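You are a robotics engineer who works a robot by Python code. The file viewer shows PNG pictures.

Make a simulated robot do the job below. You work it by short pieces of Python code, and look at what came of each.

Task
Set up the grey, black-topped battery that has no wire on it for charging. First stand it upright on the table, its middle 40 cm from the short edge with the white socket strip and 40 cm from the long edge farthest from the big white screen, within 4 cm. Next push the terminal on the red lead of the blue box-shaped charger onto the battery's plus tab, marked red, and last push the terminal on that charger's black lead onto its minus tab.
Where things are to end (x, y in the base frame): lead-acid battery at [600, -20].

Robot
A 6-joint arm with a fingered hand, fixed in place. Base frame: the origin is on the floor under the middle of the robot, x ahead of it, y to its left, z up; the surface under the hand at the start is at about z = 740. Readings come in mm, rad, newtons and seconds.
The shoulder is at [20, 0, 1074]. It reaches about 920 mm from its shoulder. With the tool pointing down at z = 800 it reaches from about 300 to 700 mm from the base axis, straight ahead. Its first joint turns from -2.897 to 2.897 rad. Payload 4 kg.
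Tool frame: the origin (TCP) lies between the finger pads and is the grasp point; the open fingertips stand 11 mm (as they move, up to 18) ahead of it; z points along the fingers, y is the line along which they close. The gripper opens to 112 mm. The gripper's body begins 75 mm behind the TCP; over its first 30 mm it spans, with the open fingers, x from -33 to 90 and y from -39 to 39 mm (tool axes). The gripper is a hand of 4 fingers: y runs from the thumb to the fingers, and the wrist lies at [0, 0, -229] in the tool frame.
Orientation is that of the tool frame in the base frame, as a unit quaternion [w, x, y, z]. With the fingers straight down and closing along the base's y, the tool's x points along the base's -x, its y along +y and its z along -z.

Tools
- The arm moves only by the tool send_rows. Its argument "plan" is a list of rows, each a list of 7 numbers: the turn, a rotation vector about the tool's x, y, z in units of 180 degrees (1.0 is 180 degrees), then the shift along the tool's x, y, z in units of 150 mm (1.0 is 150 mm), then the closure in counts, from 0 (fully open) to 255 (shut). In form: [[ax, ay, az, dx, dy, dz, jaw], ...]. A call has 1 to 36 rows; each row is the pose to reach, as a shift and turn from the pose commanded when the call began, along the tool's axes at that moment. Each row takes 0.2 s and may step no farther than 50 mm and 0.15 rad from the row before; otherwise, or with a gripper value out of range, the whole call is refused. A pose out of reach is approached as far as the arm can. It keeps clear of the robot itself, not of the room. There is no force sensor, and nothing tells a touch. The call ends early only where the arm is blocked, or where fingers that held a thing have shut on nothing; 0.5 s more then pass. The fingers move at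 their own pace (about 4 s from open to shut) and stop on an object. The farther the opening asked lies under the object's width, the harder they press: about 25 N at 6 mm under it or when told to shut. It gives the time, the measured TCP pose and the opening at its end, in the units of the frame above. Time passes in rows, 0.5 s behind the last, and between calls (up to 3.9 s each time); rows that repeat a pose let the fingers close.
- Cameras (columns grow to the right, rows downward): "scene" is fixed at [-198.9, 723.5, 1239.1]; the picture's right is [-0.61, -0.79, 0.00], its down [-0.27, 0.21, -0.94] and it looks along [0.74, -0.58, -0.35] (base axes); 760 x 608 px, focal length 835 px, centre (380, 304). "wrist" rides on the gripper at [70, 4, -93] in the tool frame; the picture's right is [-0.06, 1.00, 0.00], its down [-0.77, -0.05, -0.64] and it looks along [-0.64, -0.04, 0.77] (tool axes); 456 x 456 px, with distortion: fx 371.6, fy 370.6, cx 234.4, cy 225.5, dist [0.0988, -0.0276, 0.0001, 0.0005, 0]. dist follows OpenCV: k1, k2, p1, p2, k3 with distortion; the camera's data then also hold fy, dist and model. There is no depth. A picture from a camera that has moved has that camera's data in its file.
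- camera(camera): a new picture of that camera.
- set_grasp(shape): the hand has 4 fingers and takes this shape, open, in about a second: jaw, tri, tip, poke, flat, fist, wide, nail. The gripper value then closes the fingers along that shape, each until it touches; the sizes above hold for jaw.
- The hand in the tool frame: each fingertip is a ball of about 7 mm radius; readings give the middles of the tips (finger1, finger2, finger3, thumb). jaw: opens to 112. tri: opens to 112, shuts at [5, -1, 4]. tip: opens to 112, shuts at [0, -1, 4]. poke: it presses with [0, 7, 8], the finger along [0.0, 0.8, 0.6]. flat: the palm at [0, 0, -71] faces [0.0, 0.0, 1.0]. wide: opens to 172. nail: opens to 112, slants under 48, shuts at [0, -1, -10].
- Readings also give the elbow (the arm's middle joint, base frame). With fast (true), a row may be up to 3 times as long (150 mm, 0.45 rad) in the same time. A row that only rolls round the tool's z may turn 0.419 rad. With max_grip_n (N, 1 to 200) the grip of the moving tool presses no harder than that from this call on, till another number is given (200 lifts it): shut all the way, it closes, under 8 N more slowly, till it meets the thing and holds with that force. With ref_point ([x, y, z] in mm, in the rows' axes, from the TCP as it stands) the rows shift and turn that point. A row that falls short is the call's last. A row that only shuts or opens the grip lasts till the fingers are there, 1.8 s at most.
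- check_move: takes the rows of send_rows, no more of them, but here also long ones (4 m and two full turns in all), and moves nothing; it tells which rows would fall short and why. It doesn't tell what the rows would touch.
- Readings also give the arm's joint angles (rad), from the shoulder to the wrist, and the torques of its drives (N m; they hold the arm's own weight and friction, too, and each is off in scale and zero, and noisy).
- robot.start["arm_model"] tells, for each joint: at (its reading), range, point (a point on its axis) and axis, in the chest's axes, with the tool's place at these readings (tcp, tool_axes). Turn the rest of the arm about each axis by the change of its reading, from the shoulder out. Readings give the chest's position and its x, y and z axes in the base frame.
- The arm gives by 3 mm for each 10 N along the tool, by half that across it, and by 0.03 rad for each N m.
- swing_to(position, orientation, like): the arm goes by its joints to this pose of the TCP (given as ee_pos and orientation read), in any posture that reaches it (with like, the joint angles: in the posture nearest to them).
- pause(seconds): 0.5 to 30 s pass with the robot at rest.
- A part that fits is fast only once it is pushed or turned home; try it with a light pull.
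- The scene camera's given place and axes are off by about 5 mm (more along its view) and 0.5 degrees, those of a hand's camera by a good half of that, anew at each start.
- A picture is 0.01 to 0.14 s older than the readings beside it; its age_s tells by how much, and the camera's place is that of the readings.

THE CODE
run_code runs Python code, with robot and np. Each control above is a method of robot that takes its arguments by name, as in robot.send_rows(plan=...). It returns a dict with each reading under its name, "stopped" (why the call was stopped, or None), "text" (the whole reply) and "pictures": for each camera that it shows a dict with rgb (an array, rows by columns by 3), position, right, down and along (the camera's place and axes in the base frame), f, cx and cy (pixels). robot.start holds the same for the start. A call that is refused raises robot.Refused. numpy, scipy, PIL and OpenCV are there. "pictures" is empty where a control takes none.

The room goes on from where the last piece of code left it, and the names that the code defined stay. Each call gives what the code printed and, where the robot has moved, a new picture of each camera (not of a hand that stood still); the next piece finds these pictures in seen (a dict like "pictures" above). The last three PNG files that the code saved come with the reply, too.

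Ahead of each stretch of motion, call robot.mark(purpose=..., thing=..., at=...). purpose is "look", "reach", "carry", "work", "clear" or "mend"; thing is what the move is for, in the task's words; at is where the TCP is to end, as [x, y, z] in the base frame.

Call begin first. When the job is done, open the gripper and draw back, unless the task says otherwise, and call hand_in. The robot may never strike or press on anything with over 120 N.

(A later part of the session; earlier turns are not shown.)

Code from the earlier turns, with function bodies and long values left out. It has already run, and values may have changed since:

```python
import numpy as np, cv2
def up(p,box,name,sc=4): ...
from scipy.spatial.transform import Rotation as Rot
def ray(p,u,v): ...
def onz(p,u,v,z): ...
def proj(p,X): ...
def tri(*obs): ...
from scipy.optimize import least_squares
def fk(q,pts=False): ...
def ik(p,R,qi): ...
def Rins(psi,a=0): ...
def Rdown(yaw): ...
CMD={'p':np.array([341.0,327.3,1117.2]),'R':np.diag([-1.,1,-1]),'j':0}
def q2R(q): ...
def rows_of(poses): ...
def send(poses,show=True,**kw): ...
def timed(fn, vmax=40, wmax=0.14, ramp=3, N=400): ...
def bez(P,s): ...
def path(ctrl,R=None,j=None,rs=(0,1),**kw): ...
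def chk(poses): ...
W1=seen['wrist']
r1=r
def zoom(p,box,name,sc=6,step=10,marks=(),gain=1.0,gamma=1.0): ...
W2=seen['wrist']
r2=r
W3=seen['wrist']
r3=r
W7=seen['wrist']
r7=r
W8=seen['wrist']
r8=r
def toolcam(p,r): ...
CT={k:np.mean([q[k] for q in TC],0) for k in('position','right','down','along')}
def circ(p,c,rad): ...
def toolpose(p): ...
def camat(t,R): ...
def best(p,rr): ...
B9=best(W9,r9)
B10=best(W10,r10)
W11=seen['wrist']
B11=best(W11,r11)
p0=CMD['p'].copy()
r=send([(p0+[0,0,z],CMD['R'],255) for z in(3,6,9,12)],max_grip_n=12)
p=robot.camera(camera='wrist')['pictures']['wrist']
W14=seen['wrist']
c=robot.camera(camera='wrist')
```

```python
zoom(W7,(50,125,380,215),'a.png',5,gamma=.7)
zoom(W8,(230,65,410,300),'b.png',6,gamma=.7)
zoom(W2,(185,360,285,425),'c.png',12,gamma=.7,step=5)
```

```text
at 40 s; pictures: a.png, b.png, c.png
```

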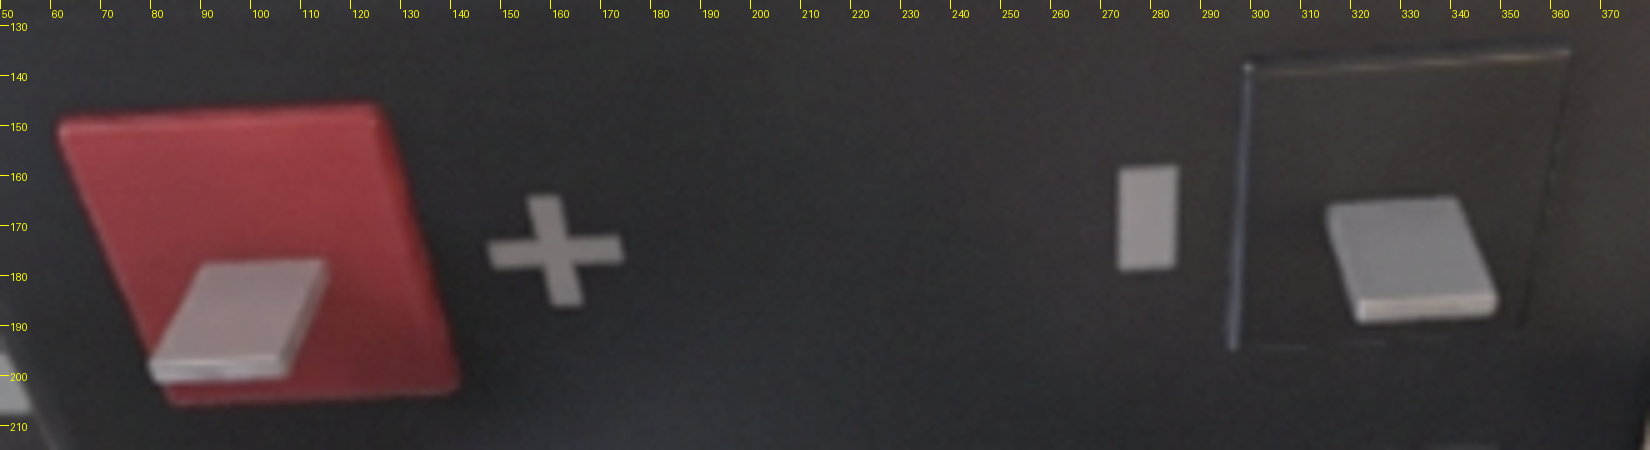

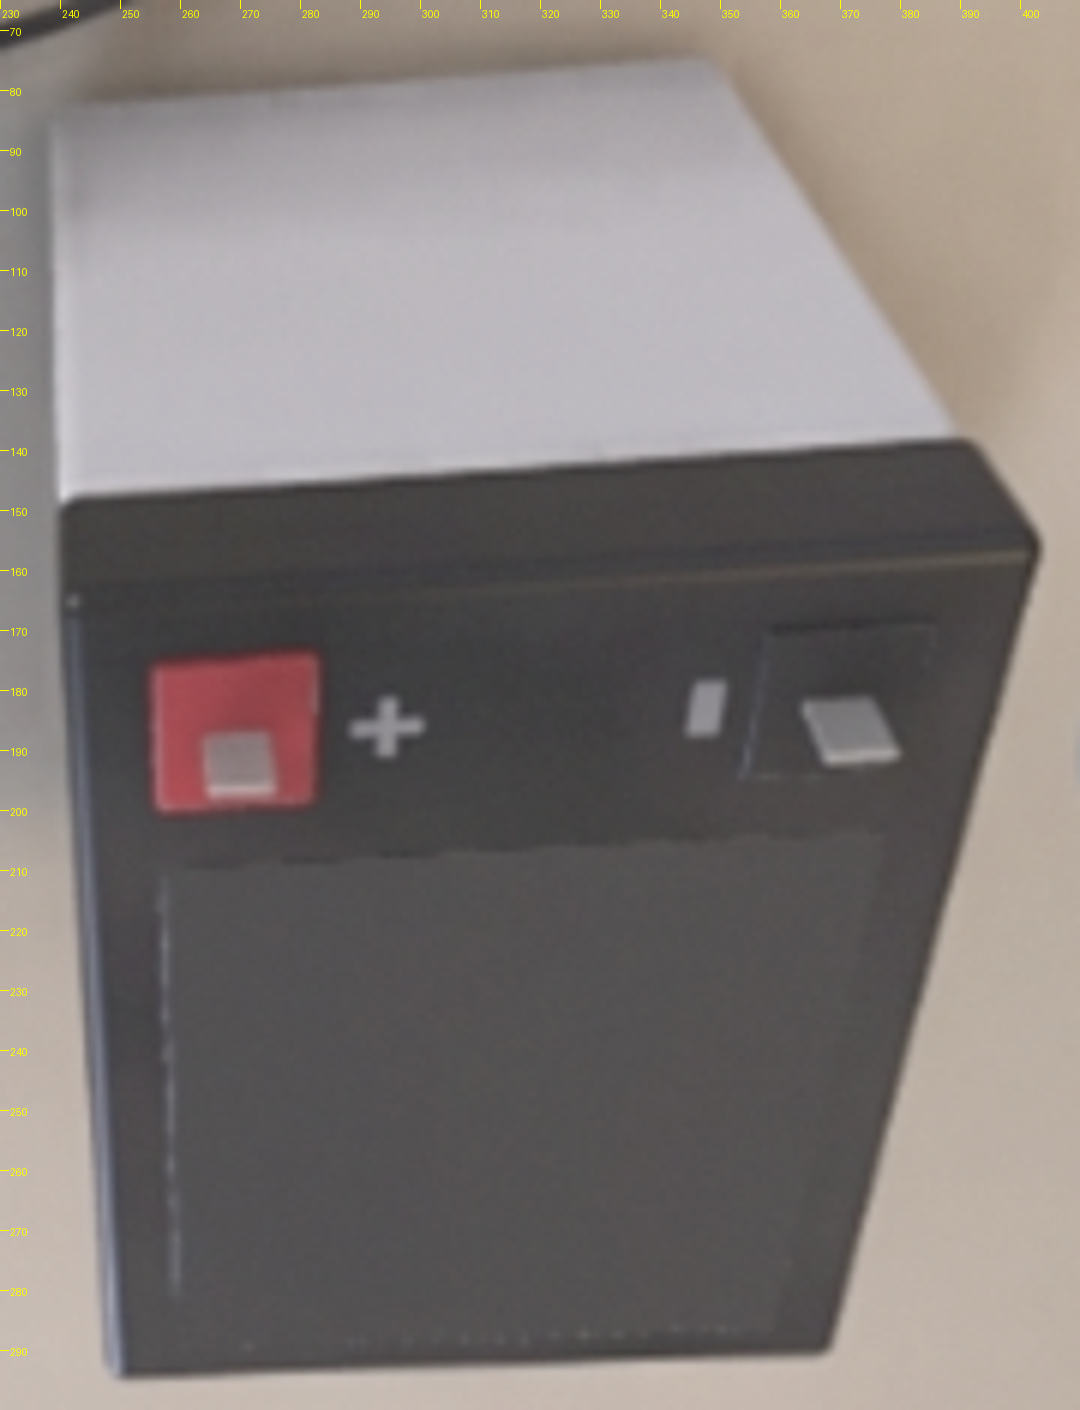

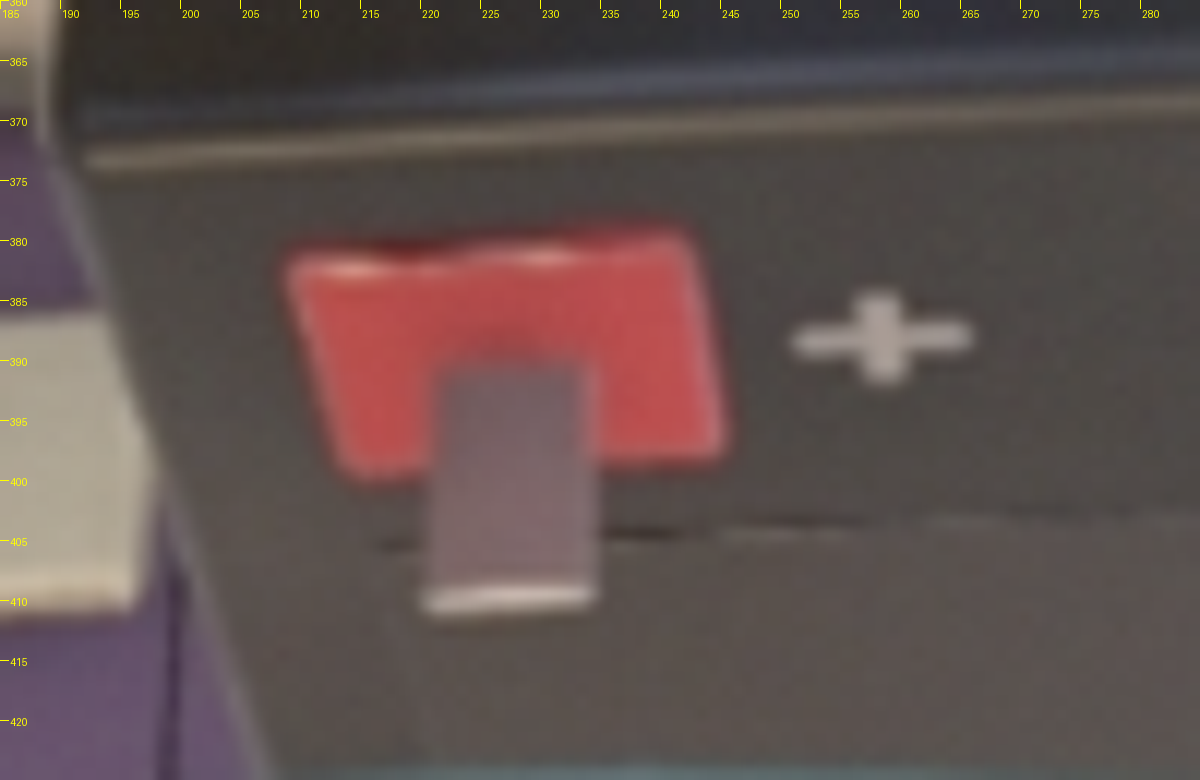

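```python
G0=dict(d=22.5,m=12,w=4.8,h=8.5,hp=.6,px=7,py=6,xf=76,hw=34.3,xn=10.5,bw=33.7,zt=837)
def mpts(g):
    o={'plus':(0,-g['m'],0),'minus':(0,g['m'],0)}
    for n,sg in(('p',-1),('m',1)):
        for sd,k in(('L',-1),('R',1)):
            o[n+'b'+sd]=(-.4,sg*g['d']+k*g['w']/2,g['hp']);o[n+'t'+sd]=(-.4,sg*g['d']+k*g['w']/2,g['h'])
            o[n+'n'+sd]=(-g['px'],sg*g['d']+k*g['py'],g['hp']);o[n+'f'+sd]=(g['px'],sg*g['d']+k*g['py'],g['hp'])
    o['farL']=(g['xf'],-g['hw'],-.4);o['farR']=(g['xf'],g['hw'],-.4)
    o['botL']=(-g['xn'],-g['bw'],740-g['zt']);o['botR']=(-g['xn'],g['bw'],740-g['zt'])
    return o
VIEWS=[(W7,r7,2,dict(plus=(161,175.3),minus=(279.5,168.5),pbL=(90.3,177.7),pbR=(115.3,176.6),ptL=(79.7,197.3),ptR=(106.3,196.2),mbL=(315,165.7),mbR=(341.3,164.3),mtL=(321,185),mtR=(349.5,183.5),pfL=(83.7,206),pfR=(141.5,203.5),pnL=(61,149.5))),
(W8,r8,2,dict(plus=(294.5,186),minus=(347.6,183),pbL=(263.6,187.4),pbR=(274.7,186.8),ptL=(264.3,196),ptR=(275.8,195.4),mbL=(363.7,181.6),mbR=(375.3,181),mtL=(367.5,190.3),mtR=(379.9,189.6),pnL=(255.1,175.8),pnR=(283,174.3),pfL=(255.7,200.3),pfR=(282.3,198.8),farL=(248,294.7),farR=(368.8,290.7),botL=(238,82.3),botR=(348,74.3))),
(W2,r2,1,dict(plus=(258.4,388.1),pbL=(221.3,390.3),pbR=(234,389.8),ptL=(220.2,409.4),ptR=(234.7,408.6),pnL=(208.5,381.7),pnR=(242.2,379.8),pfL=(213.5,399.8),pfR=(245.4,398.2))),
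(W3,r3,1,dict(plus=(198.3,61.7),minus=(264.3,57.3),farL=(171,225.5),farR=(310.5,218.5))),
(W1,r1,0,dict(plus=(200.3,45.5),minus=(262.1,41.5),pbL=(164.3,46.2),pbR=(177,45.6),ptL=(161.5,51.6),ptR=(174.8,51),mbL=(280.4,38.9),mbR=(293.8,38.1),mtL=(282,44.2),mtR=(296.3,43.4),pnL=(151.7,28.3),pnR=(183.7,26.5),pfL=(157.8,65.9),pfR=(188.8,64.2),farL=(172,206.7),farR=(305.2,200.7)))]
BP0={0:(469,441,117.4),1:(406,529,119.7),2:(589,-7,0)}
def BA(verbose=True):
    gk=list(G0);bk=sorted({v[2] for v in VIEWS});Bs=[best(v[0],v[1]) for v in VIEWS]
    x0=np.r_[[G0[k] for k in gk],np.ravel([BP0.get(k,BP0[2]) for k in bk]),np.zeros(6),np.zeros(6*len(VIEWS))]
    def unpack(x):
        g=dict(zip(gk,x));i=len(gk);bp={k:x[i+3*n:i+3*n+3] for n,k in enumerate(bk)};i+=3*len(bk)
        return g,bp,x[i:i+6],x[i+6:].reshape(-1,6)
    def cam(B,mt,dv):
        Rm=Rot.from_rotvec(np.radians(mt[3:])).as_matrix();R=Rot.from_rotvec(np.radians(dv[3:])).as_matrix()@B['R'];t=B['t']+dv[:3]
        q=dict(CT);q['position']=t+R@(CT['position']+mt[:3])
        for k in('right','down','along'):q[k]=R@Rm@CT[k]
        q['t']=t;q['R']=R;q['rgb']=B.get('rgb');return q
    def res(x):
        g,bp,mt,dv=unpack(x);M=mpts(g);o=[]
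        for v,B,d in zip(VIEWS,Bs,dv):
            b=bp[v[2]];X=Rot.from_euler('z',b[2],degrees=True).apply([M[k] for k in v[3]])+[b[0],b[1],g['zt']]
            o.append((proj(cam(B,mt,d),X)-np.array(list(v[3].values()))).ravel()/.4)
        return np.concatenate(o+[mt/np.array([1.5]*3+[.25]*3),(dv/np.array([.4]*3+[.07]*3)).ravel()])
    sol=least_squares(res,x0);g,bp,mt,dv=unpack(sol.x)
    if verbose: print({k:round(float(v),2) for k,v in g.items()},bp,'mount',mt,'rms',np.sqrt(np.mean(sol.fun**2)),'\nlast dv',dv[-1])
    return g,bp,cam(dict(R=np.eye(3),t=np.zeros(3)),mt,np.zeros(6)),[cam(B,mt,d) for B,d in zip(Bs,dv)]
g,bp,CM,cams=BA()
def tab(sg,k=2):
    b=bp[k];return Rot.from_euler('z',b[2],degrees=True).apply([0,sg*g['d'],g['h']])+[b[0],b[1],g['zt']]
print(tab(-1),tab(1))
def Rarm(p,beta,roll):
    phi=np.arctan2(p[1],p[0]-20)
    return Rot.from_euler('z',phi).as_matrix()@Rot.from_euler('y',-np.radians(beta)).as_matrix()@Rdown(0)@Rot.from_euler('z',np.radians(roll)).as_matrix()
def sm(s,a,b):
    u=np.clip((s-a)/(b-a),0,1);return u*u*(3-2*u)
def simulate(P,q):
    for p,R,j in P:
        q,e=ik(p,R,q);_,_,pts=fk(q,True)
        print(np.round(p),q,round(e,1),'wrist',np.round(pts[5]),'cam',np.round(p+R@CT['position']))
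pa=CMD['p'].copy();pb=np.array([586,-30,885.]);roll0=np.degrees(np.arctan2(pa[1],pa[0]-20))
print(Rot.from_matrix(Rarm(pa,0,roll0).T@CMD['R']).magnitude())
def fn(s):
    p=bez([pa,pa+[0,10,110],[500,-70,900],pb],s)
    return p,Rarm(p,86*sm(s,.25,1),roll0+(180-roll0)*sm(s,.05,.85)),255
P=timed(fn,vmax=25,wmax=.135);print(len(P))
simulate(P,np.array(r['joint angles']))
```

```text
{'d': 22.19, 'm': 11.75, 'w': 4.96, 'h': 7.05, 'hp': 0.31, 'px': 6.55, 'py': 6.04, 'xf': 75.83, 'hw': 34.53, 'xn': 12.92, 'bw': 34.16, 'zt': 839.87} {0: array([461.43, 451.31, 117.56]), 1: array([403.41, 528.61, 119.16]), 2: array([587.73,  -5.93,  -0.19])} mount [ 0.22  0.15 -2.52 -0.31 -0.01 -0.02] rms 1.79472914599823 
last dv [ 0.   -0.    0.11 -0.02 -0.03  0.  ]
[587.65 -28.12 846.92] [587.8   16.27 846.92]
5.759520203065756e-17
33
[ 422. -140.  791.] [ 0.33  0.85  0.    2.05  0.    0.25 -1.91] 0.0 wrist [ 422. -140. 1019.] cam [ 352. -136.  883.]
[ 423. -138.  807.] [ 0.33  0.81  0.    2.05  0.    0.28 -1.89] 0.0 wrist [ 423. -138. 1035.] cam [ 353. -133.  899.]
[ 427. -133.  825.] [ 0.32  0.77  0.    2.05  0.    0.33 -1.76] 0.0 wrist [ 427. -133. 1054.] cam [ 358. -120.  917.]
[ 430. -130.  835.] [ 0.31  0.75  0.    2.04  0.    0.35 -1.62] 0.0 wrist [ 430. -130. 1064.] cam [ 363. -108.  927.]
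[ 433. -127.  842.] [ 0.3   0.73  0.    2.04  0.    0.37 -1.48] 0.0 wrist [ 433. -127. 1071.] cam [370. -97. 934.]
[ 436. -124.  848.] [ 0.29  0.72  0.    2.03  0.    0.39 -1.34] 0.0 wrist [ 436. -124. 1077.] cam [377. -86. 940.]
[ 439. -122.  853.] [ 0.28  0.71  0.    2.03  0.    0.4  -1.2 ] 0.0 wrist [ 437. -121. 1081.] cam [385. -76. 945.]
[ 442. -119.  857.] [ 0.28  0.7   0.    2.03  0.    0.39 -1.07] 0.0 wrist [ 437. -118. 1086.] cam [393. -66. 948.]
[ 445. -117.  861.] [ 0.27  0.69  0.    2.04  0.    0.36 -0.93] 0.0 wrist [ 435. -114. 1089.] cam [401. -58. 950.]
[ 448. -114.  864.] [ 0.26  0.67  0.    2.06  0.    0.33 -0.8 ] 0.0 wrist [ 431. -110. 1092.] cam [409. -50. 953.]
[ 451. -112.  867.] [ 0.25  0.66  0.    2.08  0.    0.29 -0.66] 0.0 wrist [ 427. -106. 1094.] cam [418. -43. 955.]
[ 454. -110.  870.] [ 0.25  0.65  0.    2.1   0.    0.25 -0.53] 0.0 wrist [ 422. -102. 1096.] cam [426. -38. 957.]
[ 457. -107.  872.] [ 0.24  0.64  0.    2.12  0.    0.19 -0.4 ] 0.0 wrist [ 416.  -97. 1097.] cam [435. -33. 959.]
[ 461. -105.  874.] [ 0.23  0.63  0.    2.15  0.    0.13 -0.27] 0.0 wrist [ 410.  -93. 1097.] cam [443. -30. 961.]
[ 464. -102.  877.] [ 0.23  0.62  0.    2.18  0.    0.07 -0.14] 0.0 wrist [ 403.  -88. 1097.] cam [450. -27. 964.]
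[ 467. -100.  878.] [ 0.22  0.62  0.    2.2   0.   -0.   -0.01] 0.0 wrist [ 396.  -84. 1095.] cam [457. -26. 967.]
[471. -97. 880.] [ 0.21  0.61  0.    2.23  0.   -0.08  0.12] 0.0 wrist [ 389.  -80. 1093.] cam [464. -25. 971.]
[474. -95. 882.] [ 0.21  0.61  0.    2.26  0.   -0.16  0.25] 0.0 wrist [ 382.  -75. 1090.] cam [470. -25. 975.]
[478. -92. 883.] [ 0.2   0.61  0.    2.29  0.   -0.25  0.37] 0.0 wrist [ 374.  -71. 1086.] cam [474. -26. 979.]
[482. -90. 885.] [ 0.19  0.62  0.    2.32  0.   -0.34  0.5 ] 0.0 wrist [ 366.  -67. 1081.] cam [478. -28. 983.]
[486. -87. 886.] [ 0.18  0.63  0.    2.35  0.   -0.44  0.62] 0.0 wrist [ 359.  -63. 1075.] cam [481. -30. 987.]
[490. -84. 887.] [ 0.18  0.64  0.    2.37  0.   -0.54  0.74] 0.0 wrist [ 352.  -59. 1067.] cam [482. -33. 991.]
[495. -81. 888.] [ 0.17  0.67  0.    2.4   0.   -0.65  0.86] 0.0 wrist [ 345.  -55. 1059.] cam [482. -36. 994.]
[499. -78. 889.] [ 0.16  0.69  0.    2.42  0.   -0.77  0.98] 0.0 wrist [ 338.  -52. 1049.] cam [482. -39. 997.]
[505. -75. 889.] [ 0.15  0.73  0.    2.44  0.   -0.89  1.09] 0.0 wrist [ 332.  -48. 1038.] cam [480. -42. 998.]
[510. -71. 890.] [ 0.14  0.77  0.    2.45  0.   -1.02  1.21] 0.0 wrist [ 327.  -45. 1025.] cam [478. -45. 999.]
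[517. -67. 891.] [ 0.13  0.81  0.    2.46  0.   -1.15  1.32] 0.0 wrist [ 323.  -41. 1010.] cam [476. -48. 998.]
[524. -63. 891.] [ 0.12  0.87  0.    2.45  0.   -1.29  1.42] 0.0 wrist [321. -38. 993.] cam [473. -50. 995.]
[533. -58. 891.] [ 0.11  0.94  0.    2.44 -0.   -1.44  1.51] 0.0 wrist [320. -34. 972.] cam [472. -51. 989.]
[545. -51. 890.] [ 0.1   1.02  0.    2.39 -0.   -1.59  1.57] 0.0 wrist [325. -29. 946.] cam [473. -48. 981.]
[564. -41. 888.] [ 0.07  1.1   0.    2.31 -0.   -1.72  1.57] 0.0 wrist [338. -24. 916.] cam [481. -39. 969.]
[579. -33. 886.] [ 0.06  1.13  0.    2.25 -0.   -1.74  1.57] 0.0 wrist [351. -20. 904.] cam [492. -33. 963.]
[586. -30. 885.] [ 0.05  1.14  0.    2.22 -0.   -1.72  1.57] 0.0 wrist [358. -18. 901.] cam [499. -30. 961.]
at 40 s; pictures: none, as the robot has not moved
```

```python
def resid():
    M=mpts(g)
    for v,c in zip(VIEWS,cams):
        b=bp[v[2]];X=Rot.from_euler('z',b[2],degrees=True).apply([M[k] for k in v[3]])+[b[0],b[1],g['zt']]
        e=proj(c,X)-np.array(list(v[3].values()))
        print(' '.join(f'{k}({x:.1f},{y:.1f})' for k,(x,y) in zip(v[3],e)), '| dt',c['t']-best(v[0],v[1])['t'])
resid();chk(P)
```

```text
plus(-4.0,-0.1) minus(-4.6,0.6) pbL(0.6,-0.4) pbR(0.8,-0.4) ptL(0.5,-0.2) ptR(1.1,-0.3) mbL(1.1,0.1) mbR(0.8,-0.0) mtL(1.5,0.0) mtR(1.0,-0.0) pfL(0.4,0.2) pfR(0.4,0.1) pnL(0.0,0.4) | dt [-0.31  0.38  0.23]
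plus(-2.1,0.0) minus(-2.3,0.1) pbL(0.2,-0.2) pbR(0.1,-0.2) ptL(0.5,-0.2) ptR(0.3,-0.2) mbL(0.3,0.0) mbR(0.2,-0.1) mtL(0.7,-0.1) mtR(0.3,-0.1) pnL(0.6,0.3) pnR(0.1,0.3) pfL(0.6,-0.3) pfR(-0.0,-0.1) farL(-0.0,0.5) farR(-0.3,0.2) botL(0.4,0.0) botR(0.4,-0.0) | dt [ 0.31 -0.38 -0.2 ]
plus(-2.0,-0.2) pbL(-0.4,-0.2) pbR(0.5,-0.5) ptL(0.3,0.2) ptR(0.0,0.2) pnL(0.5,0.3) pnR(0.8,0.3) pfL(0.1,0.1) pfR(0.3,-0.1) | dt [-0.52  0.05 -0.14]
plus(0.0,-0.3) minus(-0.3,0.0) farL(-0.0,-0.0) farR(0.2,0.3) | dt [ 0.52 -0.05  0.18]
plus(-2.1,-0.1) minus(-2.2,0.1) pbL(-0.2,-0.0) pbR(0.1,-0.0) ptL(0.2,-0.1) ptR(0.4,-0.2) mbL(0.8,0.3) mbR(0.6,0.1) mtL(1.0,0.1) mtR(0.5,-0.1) pnL(-0.4,-0.2) pnR(0.3,0.0) pfL(0.6,0.3) pfR(0.2,0.5) farL(-0.0,-0.2) farR(-0.1,-0.6) | dt [ 0.   -0.    0.11]
33 would fall short: row 29, 30, 31, 32, 33 (row 29: the arm can't take that pose from this posture; short by 10.0 mm and 6.196 rad; another posture of the arm reaches the last pose)
fingertips at the last pose, as now bent (base frame): [[585.0, -101.0, 904.0], [577.0, -36.0, 886.0], [584.0, -96.0, 866.0], [577.0, -18.0, 886.0]]
at 40 s; pictures: scene, wrist
```

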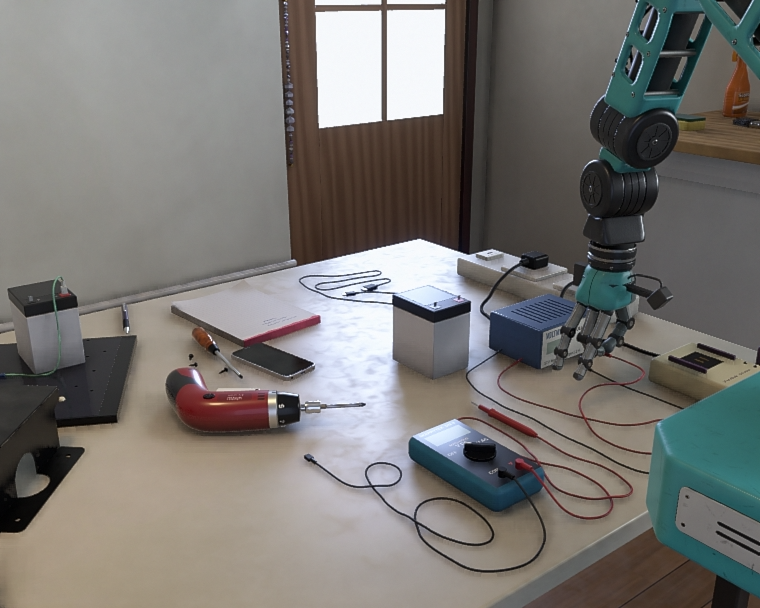

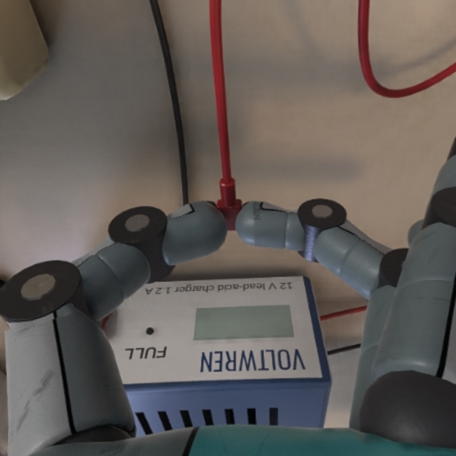

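```python
def rows_of(poses):
    out=[];prev=np.zeros(3)
    for p,R,j in poses:
        rv=Rot.from_matrix(CMD['R'].T@R).as_rotvec()/np.pi
        n=np.linalg.norm(rv)
        if n>.5:
            alt=rv/n*(n-2)
            if np.linalg.norm(alt-prev)<np.linalg.norm(rv-prev): rv=alt
        prev=rv
        d=CMD['R'].T@(np.array(p,float)-CMD['p'])/150
        out.append([*map(float,rv),*map(float,d),float(j)])
    return out
print(np.array(rows_of(P))[-8:]);chk(P)
G0['m2']=12.5
_m=mpts
def mpts(g):
    o=_m(g);o['minus']=(0,g['m2'],0);return o
VIEWS[3]=(W3,r3,1,dict(plus=(198.3,61.7),minus=(264.3,57.3),farL=(171,225.5),farR=(310.5,218.5)))
g,bp,CM,cams=BA();resid();print(tab(-1),tab(1))
```

```text
[[ -0.41  -0.11   0.83  -0.59   0.46  -0.72 255.  ]
 [ -0.46  -0.09   0.84  -0.63   0.49  -0.72 255.  ]
 [ -0.52  -0.07   0.84  -0.68   0.52  -0.72 255.  ]
 [ -0.57  -0.05   0.83  -0.74   0.55  -0.72 255.  ]
 [ -0.63  -0.03   0.81  -0.82   0.6   -0.72 255.  ]
 [ -0.67  -0.03   0.76  -0.95   0.67  -0.71 255.  ]
 [ -0.69  -0.02   0.74  -1.05   0.72  -0.69 255.  ]
 [ -0.69  -0.02   0.74  -1.09   0.74  -0.68 255.  ]]
33 every row is in reach
fingertips at the last pose, as now bent (base frame): [[585.0, -101.0, 904.0], [577.0, -36.0, 886.0], [584.0, -96.0, 866.0], [577.0, -18.0, 886.0]]
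{'d': 22.07, 'm': 10.74, 'w': 4.95, 'h': 6.99, 'hp': 0.24, 'px': 6.55, 'py': 6.02, 'xf': 75.78, 'hw': 34.49, 'xn': 12.42, 'bw': 34.17, 'zt': 840.48, 'm2': 12.77} {0: array([462.  , 452.05, 117.55]), 1: array([404.2 , 529.75, 119.62]), 2: array([587.94,  -6.67,  -0.1 ])} mount [ 0.03  0.06 -2.78 -0.11 -0.13  0.09] rms 0.5774800377359727 
last dv [-0.   -0.   -0.04 -0.02 -0.02 -0.  ]
plus(-0.0,-0.1) minus(-0.0,0.4) pbL(0.1,-0.4) pbR(0.3,-0.4) ptL(-0.2,-0.0) ptR(0.4,-0.2) mbL(0.1,-0.0) mbR(-0.2,-0.2) mtL(0.2,0.1) mtR(-0.1,0.0) pfL(0.2,0.3) pfR(0.0,0.1) pnL(-0.6,0.5) | dt [-0.24  0.15  0.17]
plus(-0.3,-0.0) minus(-0.2,-0.0) pbL(-0.0,-0.2) pbR(-0.1,-0.2) ptL(0.3,-0.1) ptR(0.1,-0.1) mbL(-0.2,-0.0) mbR(-0.3,-0.1) mtL(0.2,-0.1) mtR(-0.3,-0.1) pnL(0.4,0.4) pnR(-0.2,0.3) pfL(0.4,-0.3) pfR(-0.2,-0.1) farL(0.0,0.5) farR(-0.1,0.2) botL(0.5,0.2) botR(0.4,-0.1) | dt [ 0.24 -0.15 -0.29]
plus(0.1,-0.2) pbL(-0.6,-0.2) pbR(0.2,-0.5) ptL(0.1,0.1) ptR(-0.4,0.2) pnL(0.2,0.4) pnR(0.2,0.4) pfL(0.2,-0.0) pfR(0.1,-0.2) | dt [-0.1   0.06  0.18]
plus(0.2,0.1) minus(-0.0,-0.2) farL(-0.2,0.3) farR(-0.1,-0.1) | dt [ 0.1  -0.06  0.18]
plus(0.1,-0.2) minus(0.2,-0.0) pbL(-0.4,0.0) pbR(-0.1,-0.0) ptL(-0.1,-0.1) ptR(0.1,-0.1) mbL(0.2,0.3) mbR(0.0,0.1) mtL(0.3,0.1) mtR(-0.2,-0.1) pnL(-0.6,-0.2) pnR(0.1,-0.0) pfL(0.5,0.3) pfR(0.0,0.5) farL(-0.1,-0.2) farR(-0.1,-0.5) | dt [-0.   -0.   -0.04]
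[587.9  -28.74 847.47] [587.98  15.41 847.47]
at 40 s; pictures: scene, wrist
```

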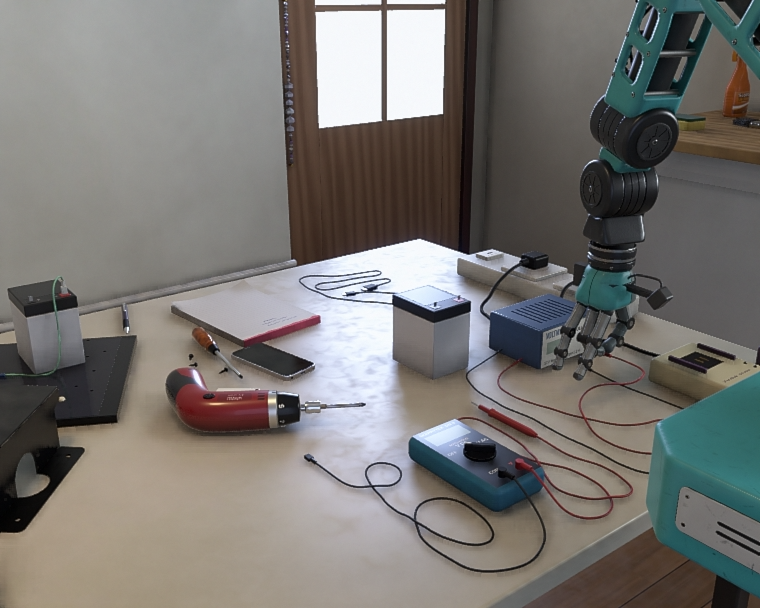

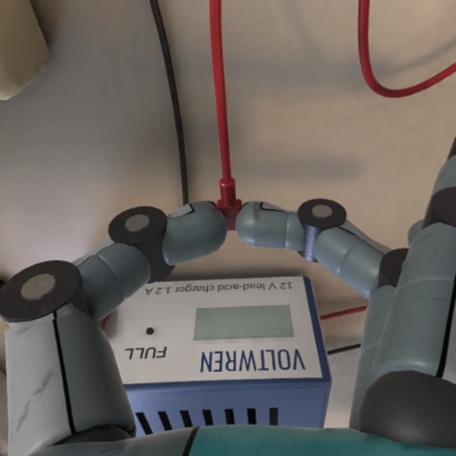

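```python
robot.mark(purpose='carry',thing='terminal on the red lead of the blue charger',at=[591,-30,858])
r=send(P,max_grip_n=18)
p=robot.camera(camera='wrist')['pictures']['wrist']
zoom(p,(150,155,320,275),'b.png',8,gamma=.7)
zoom(robot.camera(camera='scene')['pictures']['scene'],(370,160,690,480),'a.png',4,step=20,gamma=.8)
```

```text
time_s: 47.3
ee_pos: [586.9, -31.0, 884.2]
orientation: [0.017, 0.732, -0.018, 0.681]
gripper_width: 0.2
shape: nail
fingertips: [[18.7, 71.6, -0.2], [-0.1, 5.5, -8.8], [-19.4, 66.3, 3.0], [-0.1, -10.1, -9.5]]
joint angles: [0.052, 1.136, 0.0, 2.227, 0.016, -1.721, 1.587]
joint torques: [-0.11, -21.69, -0.41, -0.51, -0.05, -0.87, 0.12]
elbow: [389.8, -16.9, 1204.9]
joints allow a turn about the tool's z of: [1.396, -4.538]
chest position: [0.5, 0.1, 1073.6]
chest axes: [[1.0, 0.0, 0.0], [0.0, 1.0, 0.0], [0.0, 0.0, 1.0]]
cmd [586. -30. 885.] err [ 0.9 -1.  -0.8] rot err deg [-0.01  0.13  0.2 ]
at 47 s; pictures: scene, wrist, b.png, a.png
```

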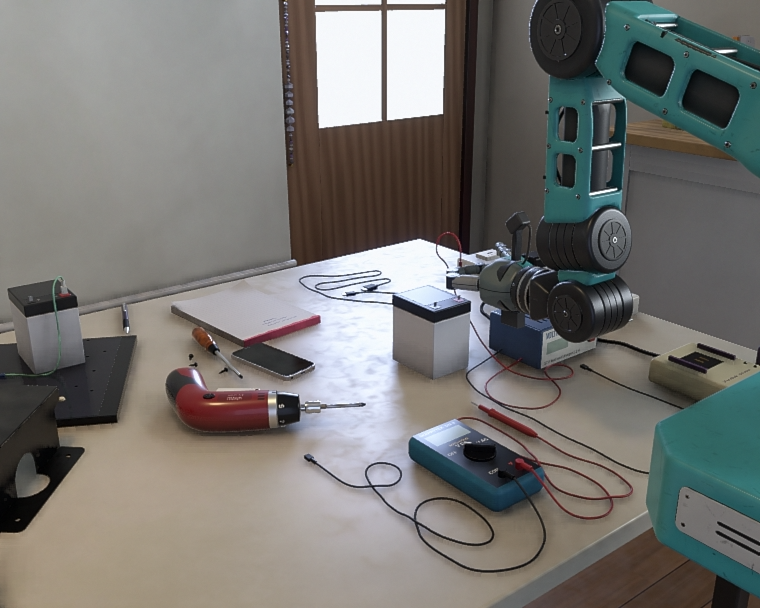

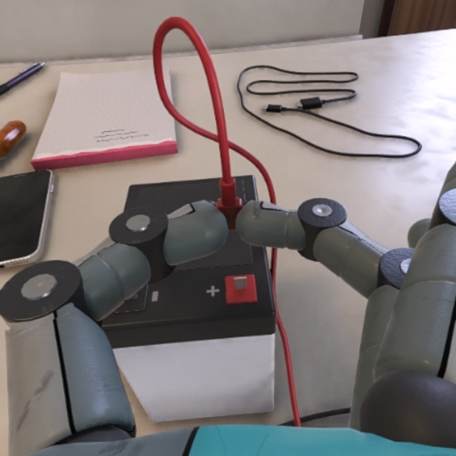

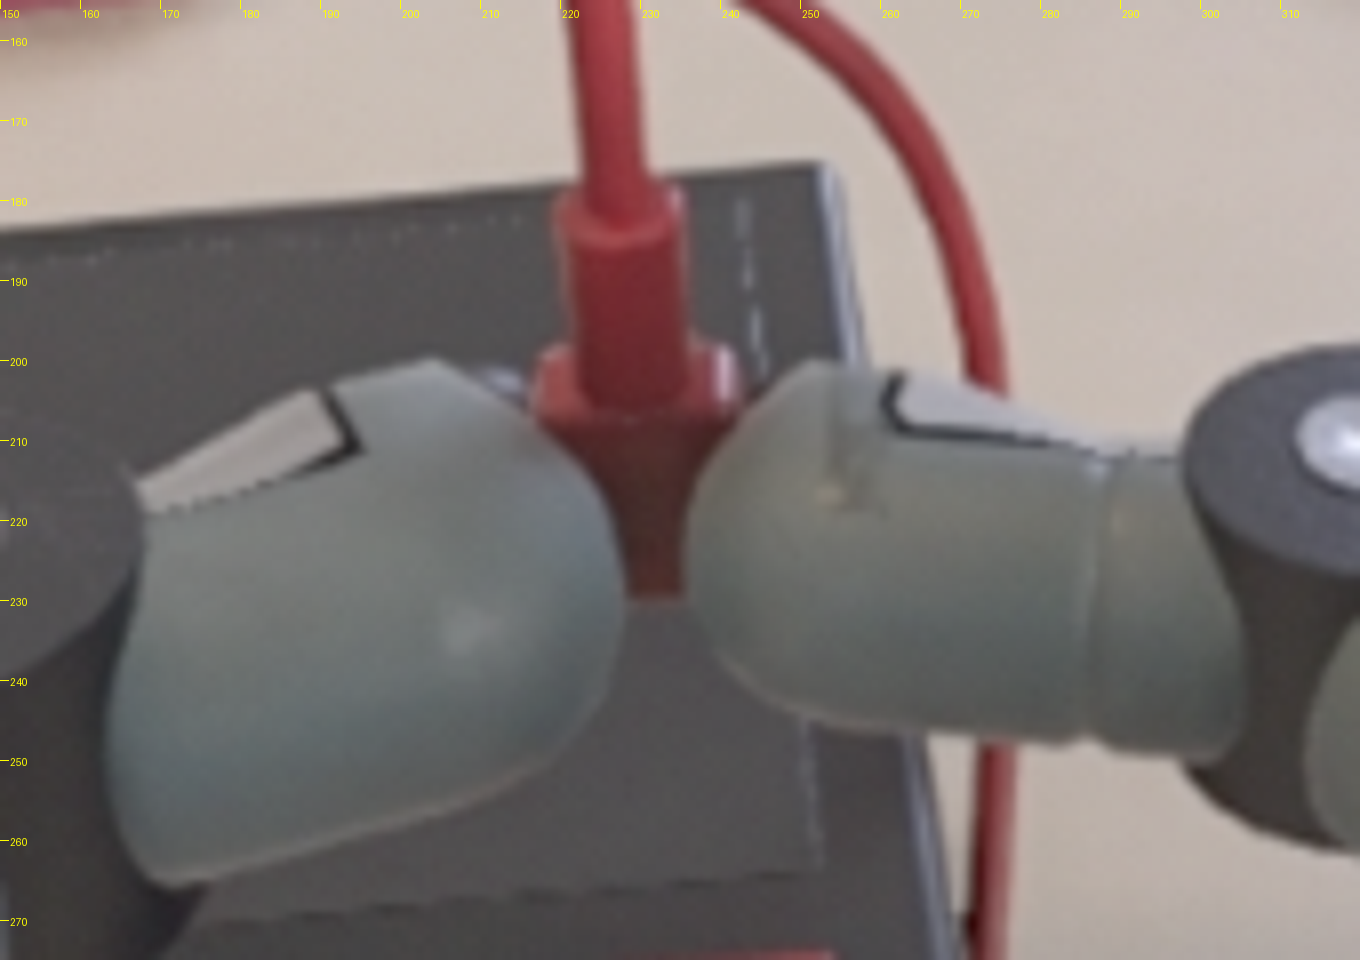

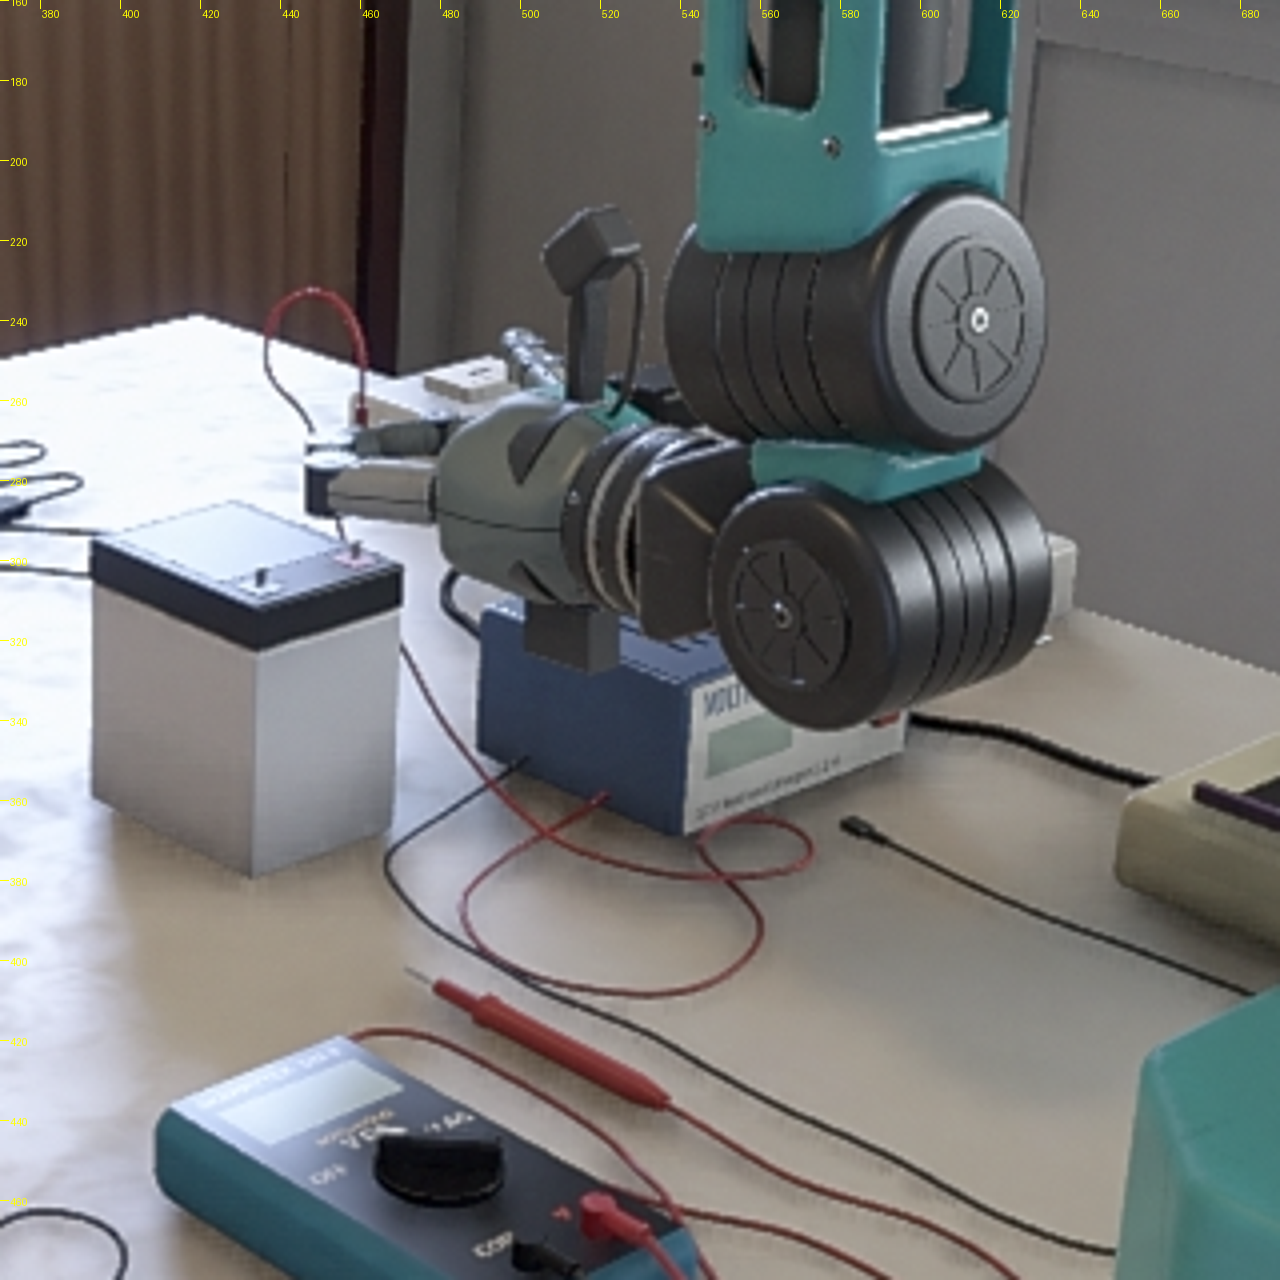

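```python
def snap(cam='wrist',n=4):
    ps=[robot.camera(camera=cam)['pictures'][cam] for _ in range(n)]
    q=dict(ps[-1]);q['rgb']=np.mean([x['rgb'] for x in ps],0);return q
W15=snap();r15=r
zoom(W15,(135,262,280,345),'a.png',10,gamma=.7,step=5)
zoom(W15,(100,165,300,430),'b.png',5,gamma=.8)
zoom(W15,(205,170,255,240),'c.png',18,gamma=.6,step=5)
```

```text
at 47 s; pictures: a.png, b.png, c.png
```

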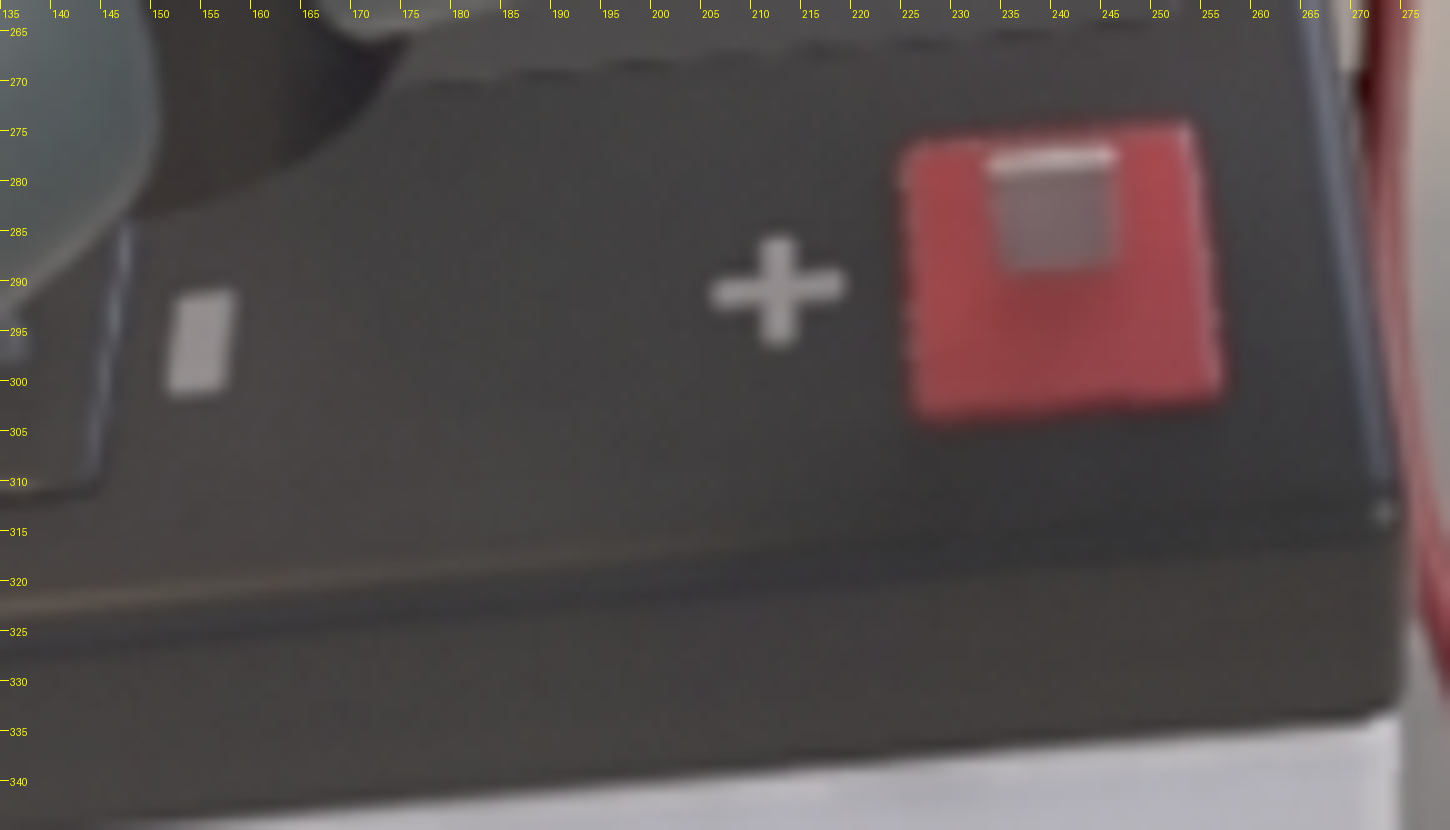

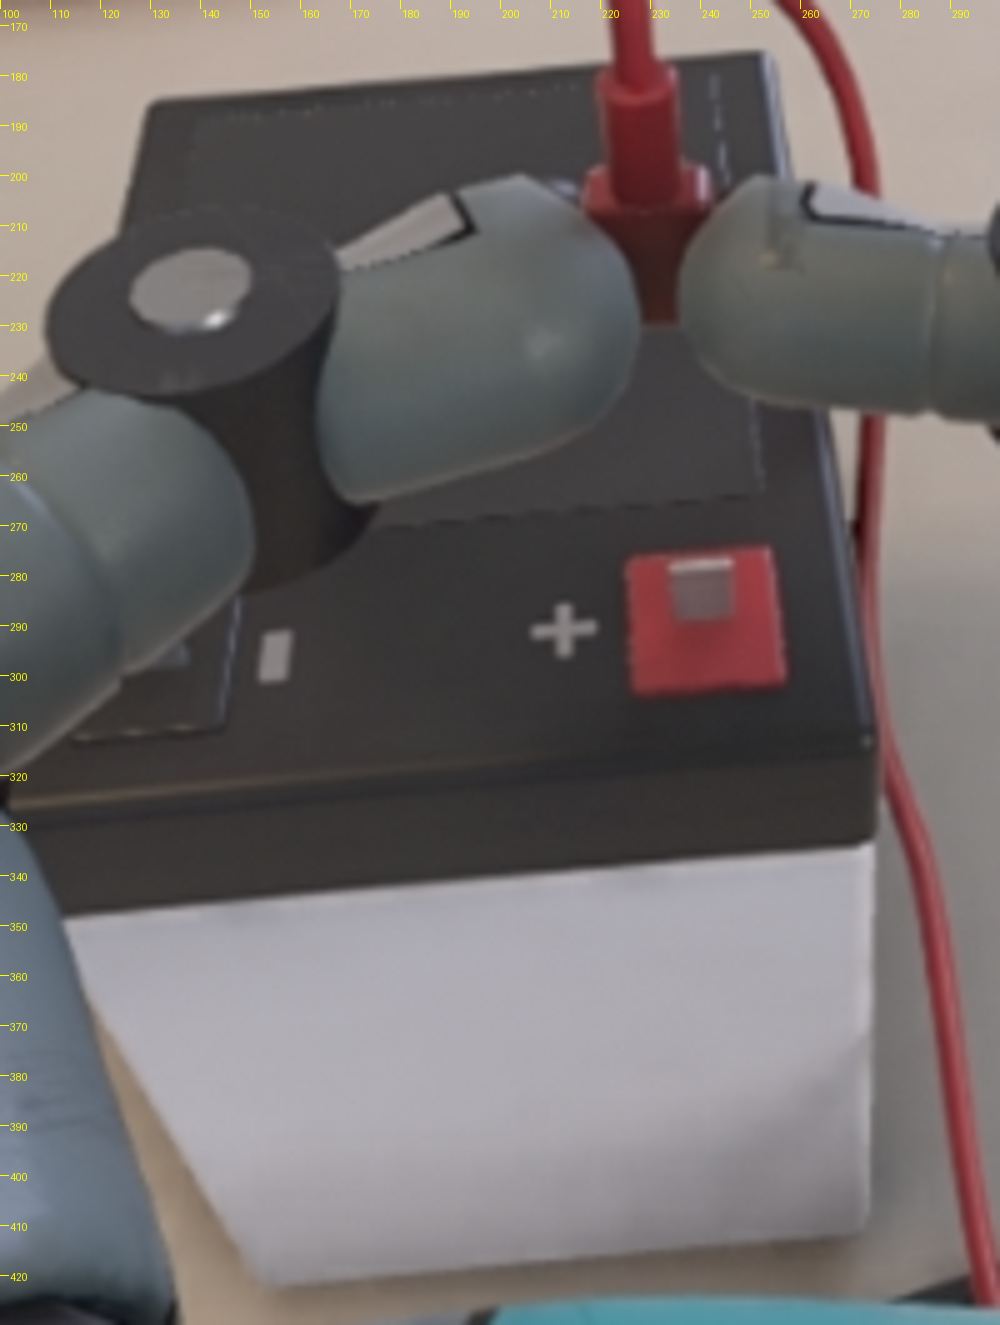

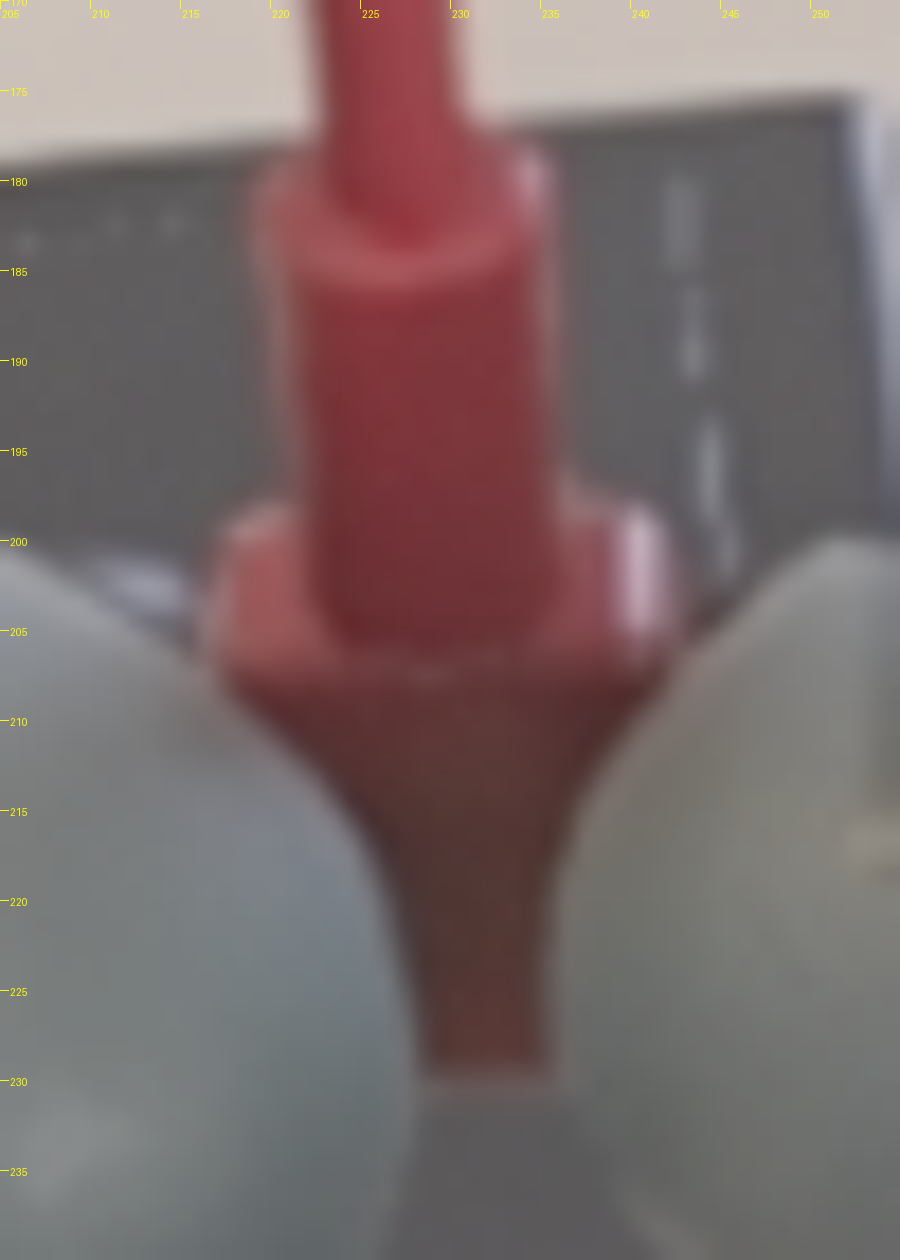

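```python
VIEWS.append((W15,r15,2,dict(plus=(212.8,290.9),minus=(155,296.2),pbL=(247,288.5),pbR=(234.7,289.5),ptL=(246.7,278.2),ptR=(233.7,279.3),pnL=(257.4,301.4),pnR=(226.2,304),pfL=(254,274),pfR=(225,276.4),farL=(254.3,174.8),farR=(129.2,185),botL=(273.8,411.5),botR=(150.5,422.5))))
g,bp,CM,cams=BA();resid();print(tab(-1),tab(1),'tool',cams[-1]['t'])
def camM(t,R):
    q=dict(CM);q['position']=np.array(t)+R@CM['position']
    for k in('right','down','along'):q[k]=R@CM[k]
    return q
M9,M10,M11=[camM(b['t'],b['R']) for b in(B9,B10,B11)]
for k,(a,b,c) in {'mouth top':((235.7,118.5),(234.7,203.3),(234.8,239.8)),'sh top':((234.6,95.8),(233.1,178.5),(232.7,215.2)),'sh bot':((234.5,93.5),(233,173.6),(232.6,207.7)),'neck c':((233.3,75),(231.2,153.2),(230.6,188.5)),'blk mouth':((193.5,198),(181,289),(176,326.5))}.items():
    print(k,tri((M9,*a),(M10,*b),(M11,*c)))
def width(p,v0,v1,u0,u1):
    a=np.asarray(p['rgb'],float)[v0:v1,u0:u1,1].mean(0)**2.2
    print(np.round(a/a.max()*100).astype(int))
width(W11,211,214,214,252);width(W14,201,203,210,248);width(W11,194,202,217,246);width(W14,187,195,213,242)
S15=snap('scene')
zoom(S15,(425,240,485,315),'a.png',16,step=5,gamma=.8,marks=[proj(S15,tab(-1)),proj(S15,tab(1))])
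```

```text
{'d': 22.05, 'm': 10.72, 'w': 4.95, 'h': 6.96, 'hp': 0.23, 'px': 6.58, 'py': 6.02, 'xf': 75.94, 'hw': 34.49, 'xn': 12.0, 'bw': 34.21, 'zt': 839.69, 'm2': 12.74} {0: array([463.02, 451.8 , 117.55]), 1: array([405.27, 529.45, 119.61]), 2: array([587.04,  -7.47,  -0.13])} mount [ 1.33 -0.66 -1.62 -0.09 -0.37  0.1 ] rms 0.6166868086326948 
last dv [-0.15  0.03  0.26 -0.03  0.03  0.04]
plus(-0.0,-0.2) minus(-0.1,0.4) pbL(0.0,-0.4) pbR(0.3,-0.4) ptL(-0.2,0.0) ptR(0.4,-0.1) mbL(0.0,-0.0) mbR(-0.1,-0.2) mtL(0.2,0.2) mtR(-0.1,0.1) pfL(0.2,0.3) pfR(0.1,0.1) pnL(-0.8,0.3) | dt [-0.05  0.09  0.29]
plus(-0.3,-0.0) minus(-0.2,-0.1) pbL(-0.0,-0.2) pbR(-0.1,-0.2) ptL(0.2,-0.1) ptR(0.1,-0.1) mbL(-0.2,-0.1) mbR(-0.2,-0.1) mtL(0.2,-0.1) mtR(-0.2,-0.0) pnL(0.3,0.3) pnR(-0.2,0.2) pfL(0.4,-0.3) pfR(-0.2,-0.1) farL(-0.1,0.3) farR(-0.3,0.1) botL(0.3,0.5) botR(0.9,0.2) | dt [ 0.2  -0.12 -0.57]
plus(0.0,-0.1) pbL(-0.6,-0.2) pbR(0.2,-0.5) ptL(0.1,0.1) ptR(-0.4,0.1) pnL(0.2,0.5) pnR(0.2,0.4) pfL(0.2,-0.1) pfR(0.1,-0.2) | dt [-0.11  0.07  0.1 ]
plus(0.2,0.1) minus(-0.0,-0.2) farL(-0.2,0.3) farR(-0.1,-0.1) | dt [ 0.11 -0.07  0.15]
plus(0.1,-0.2) minus(0.2,-0.1) pbL(-0.4,-0.0) pbR(-0.1,-0.1) ptL(-0.1,-0.0) ptR(0.1,-0.1) mbL(0.2,0.2) mbR(0.1,0.1) mtL(0.3,0.2) mtR(-0.2,-0.0) pnL(-0.7,-0.3) pnR(0.1,-0.1) pfL(0.5,0.4) pfR(0.1,0.6) farL(0.0,-0.2) farR(-0.1,-0.5) | dt [ 0.   -0.   -0.03]
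plus(0.1,0.1) minus(-0.3,-0.1) pbL(-0.0,0.1) pbR(0.0,0.1) ptL(-0.4,0.2) ptR(-0.1,0.1) pnL(-0.1,-0.5) pnR(0.4,-0.6) pfL(0.1,0.2) pfR(0.3,0.2) farL(-0.1,-0.2) farR(-0.3,-0.0) botL(-0.1,0.3) botR(0.4,0.2) | dt [-0.15  0.03  0.26]
[586.99 -29.51 846.65] [587.09  14.58 846.65] tool [586.05 -30.46 885.29]
mouth top (array([ 430.84, -141.62,  743.8 ]), [0.5, 0.2, 0.5])
sh top (array([ 419.75, -141.49,  745.08]), [0.4, 0.2, 0.4])
sh bot (array([ 420.46, -141.57,  740.68]), [0.5, 0.3, 0.4])
neck c (array([ 411.57, -141.55,  743.05]), [0.4, 0.2, 0.4])
blk mouth (array([ 475.06, -167.46,  743.97]), [0.6, 0.2, 0.5])
[100  98  88  85  77  76  44  17  10   9   9  14  14  20  31  37  34  23  19  17  16  15  13  13  14  13   8   7   7   6  11  37  56  54  59  64  69
  71]
[ 12  18  20  25  45  78  68  25   7   4   4   5   3   4   6   7   5   3   2   2   2   2   1   1   2   3   4   3   3   3   4  21  74 100  98  80  58
  44]
[100  98  91  88  90  86  57  25  14  19  27  31  26  19  17  17  15  14  13  12  14  26  34  32  33  39  44  50  59]
[ 90  89  89  89  88  87  75  29   7   5   7   8   6   3   2   2   2   2   2   2   2   5  31  93 100  95  95  95  95]
at 47 s; pictures: a.png
```

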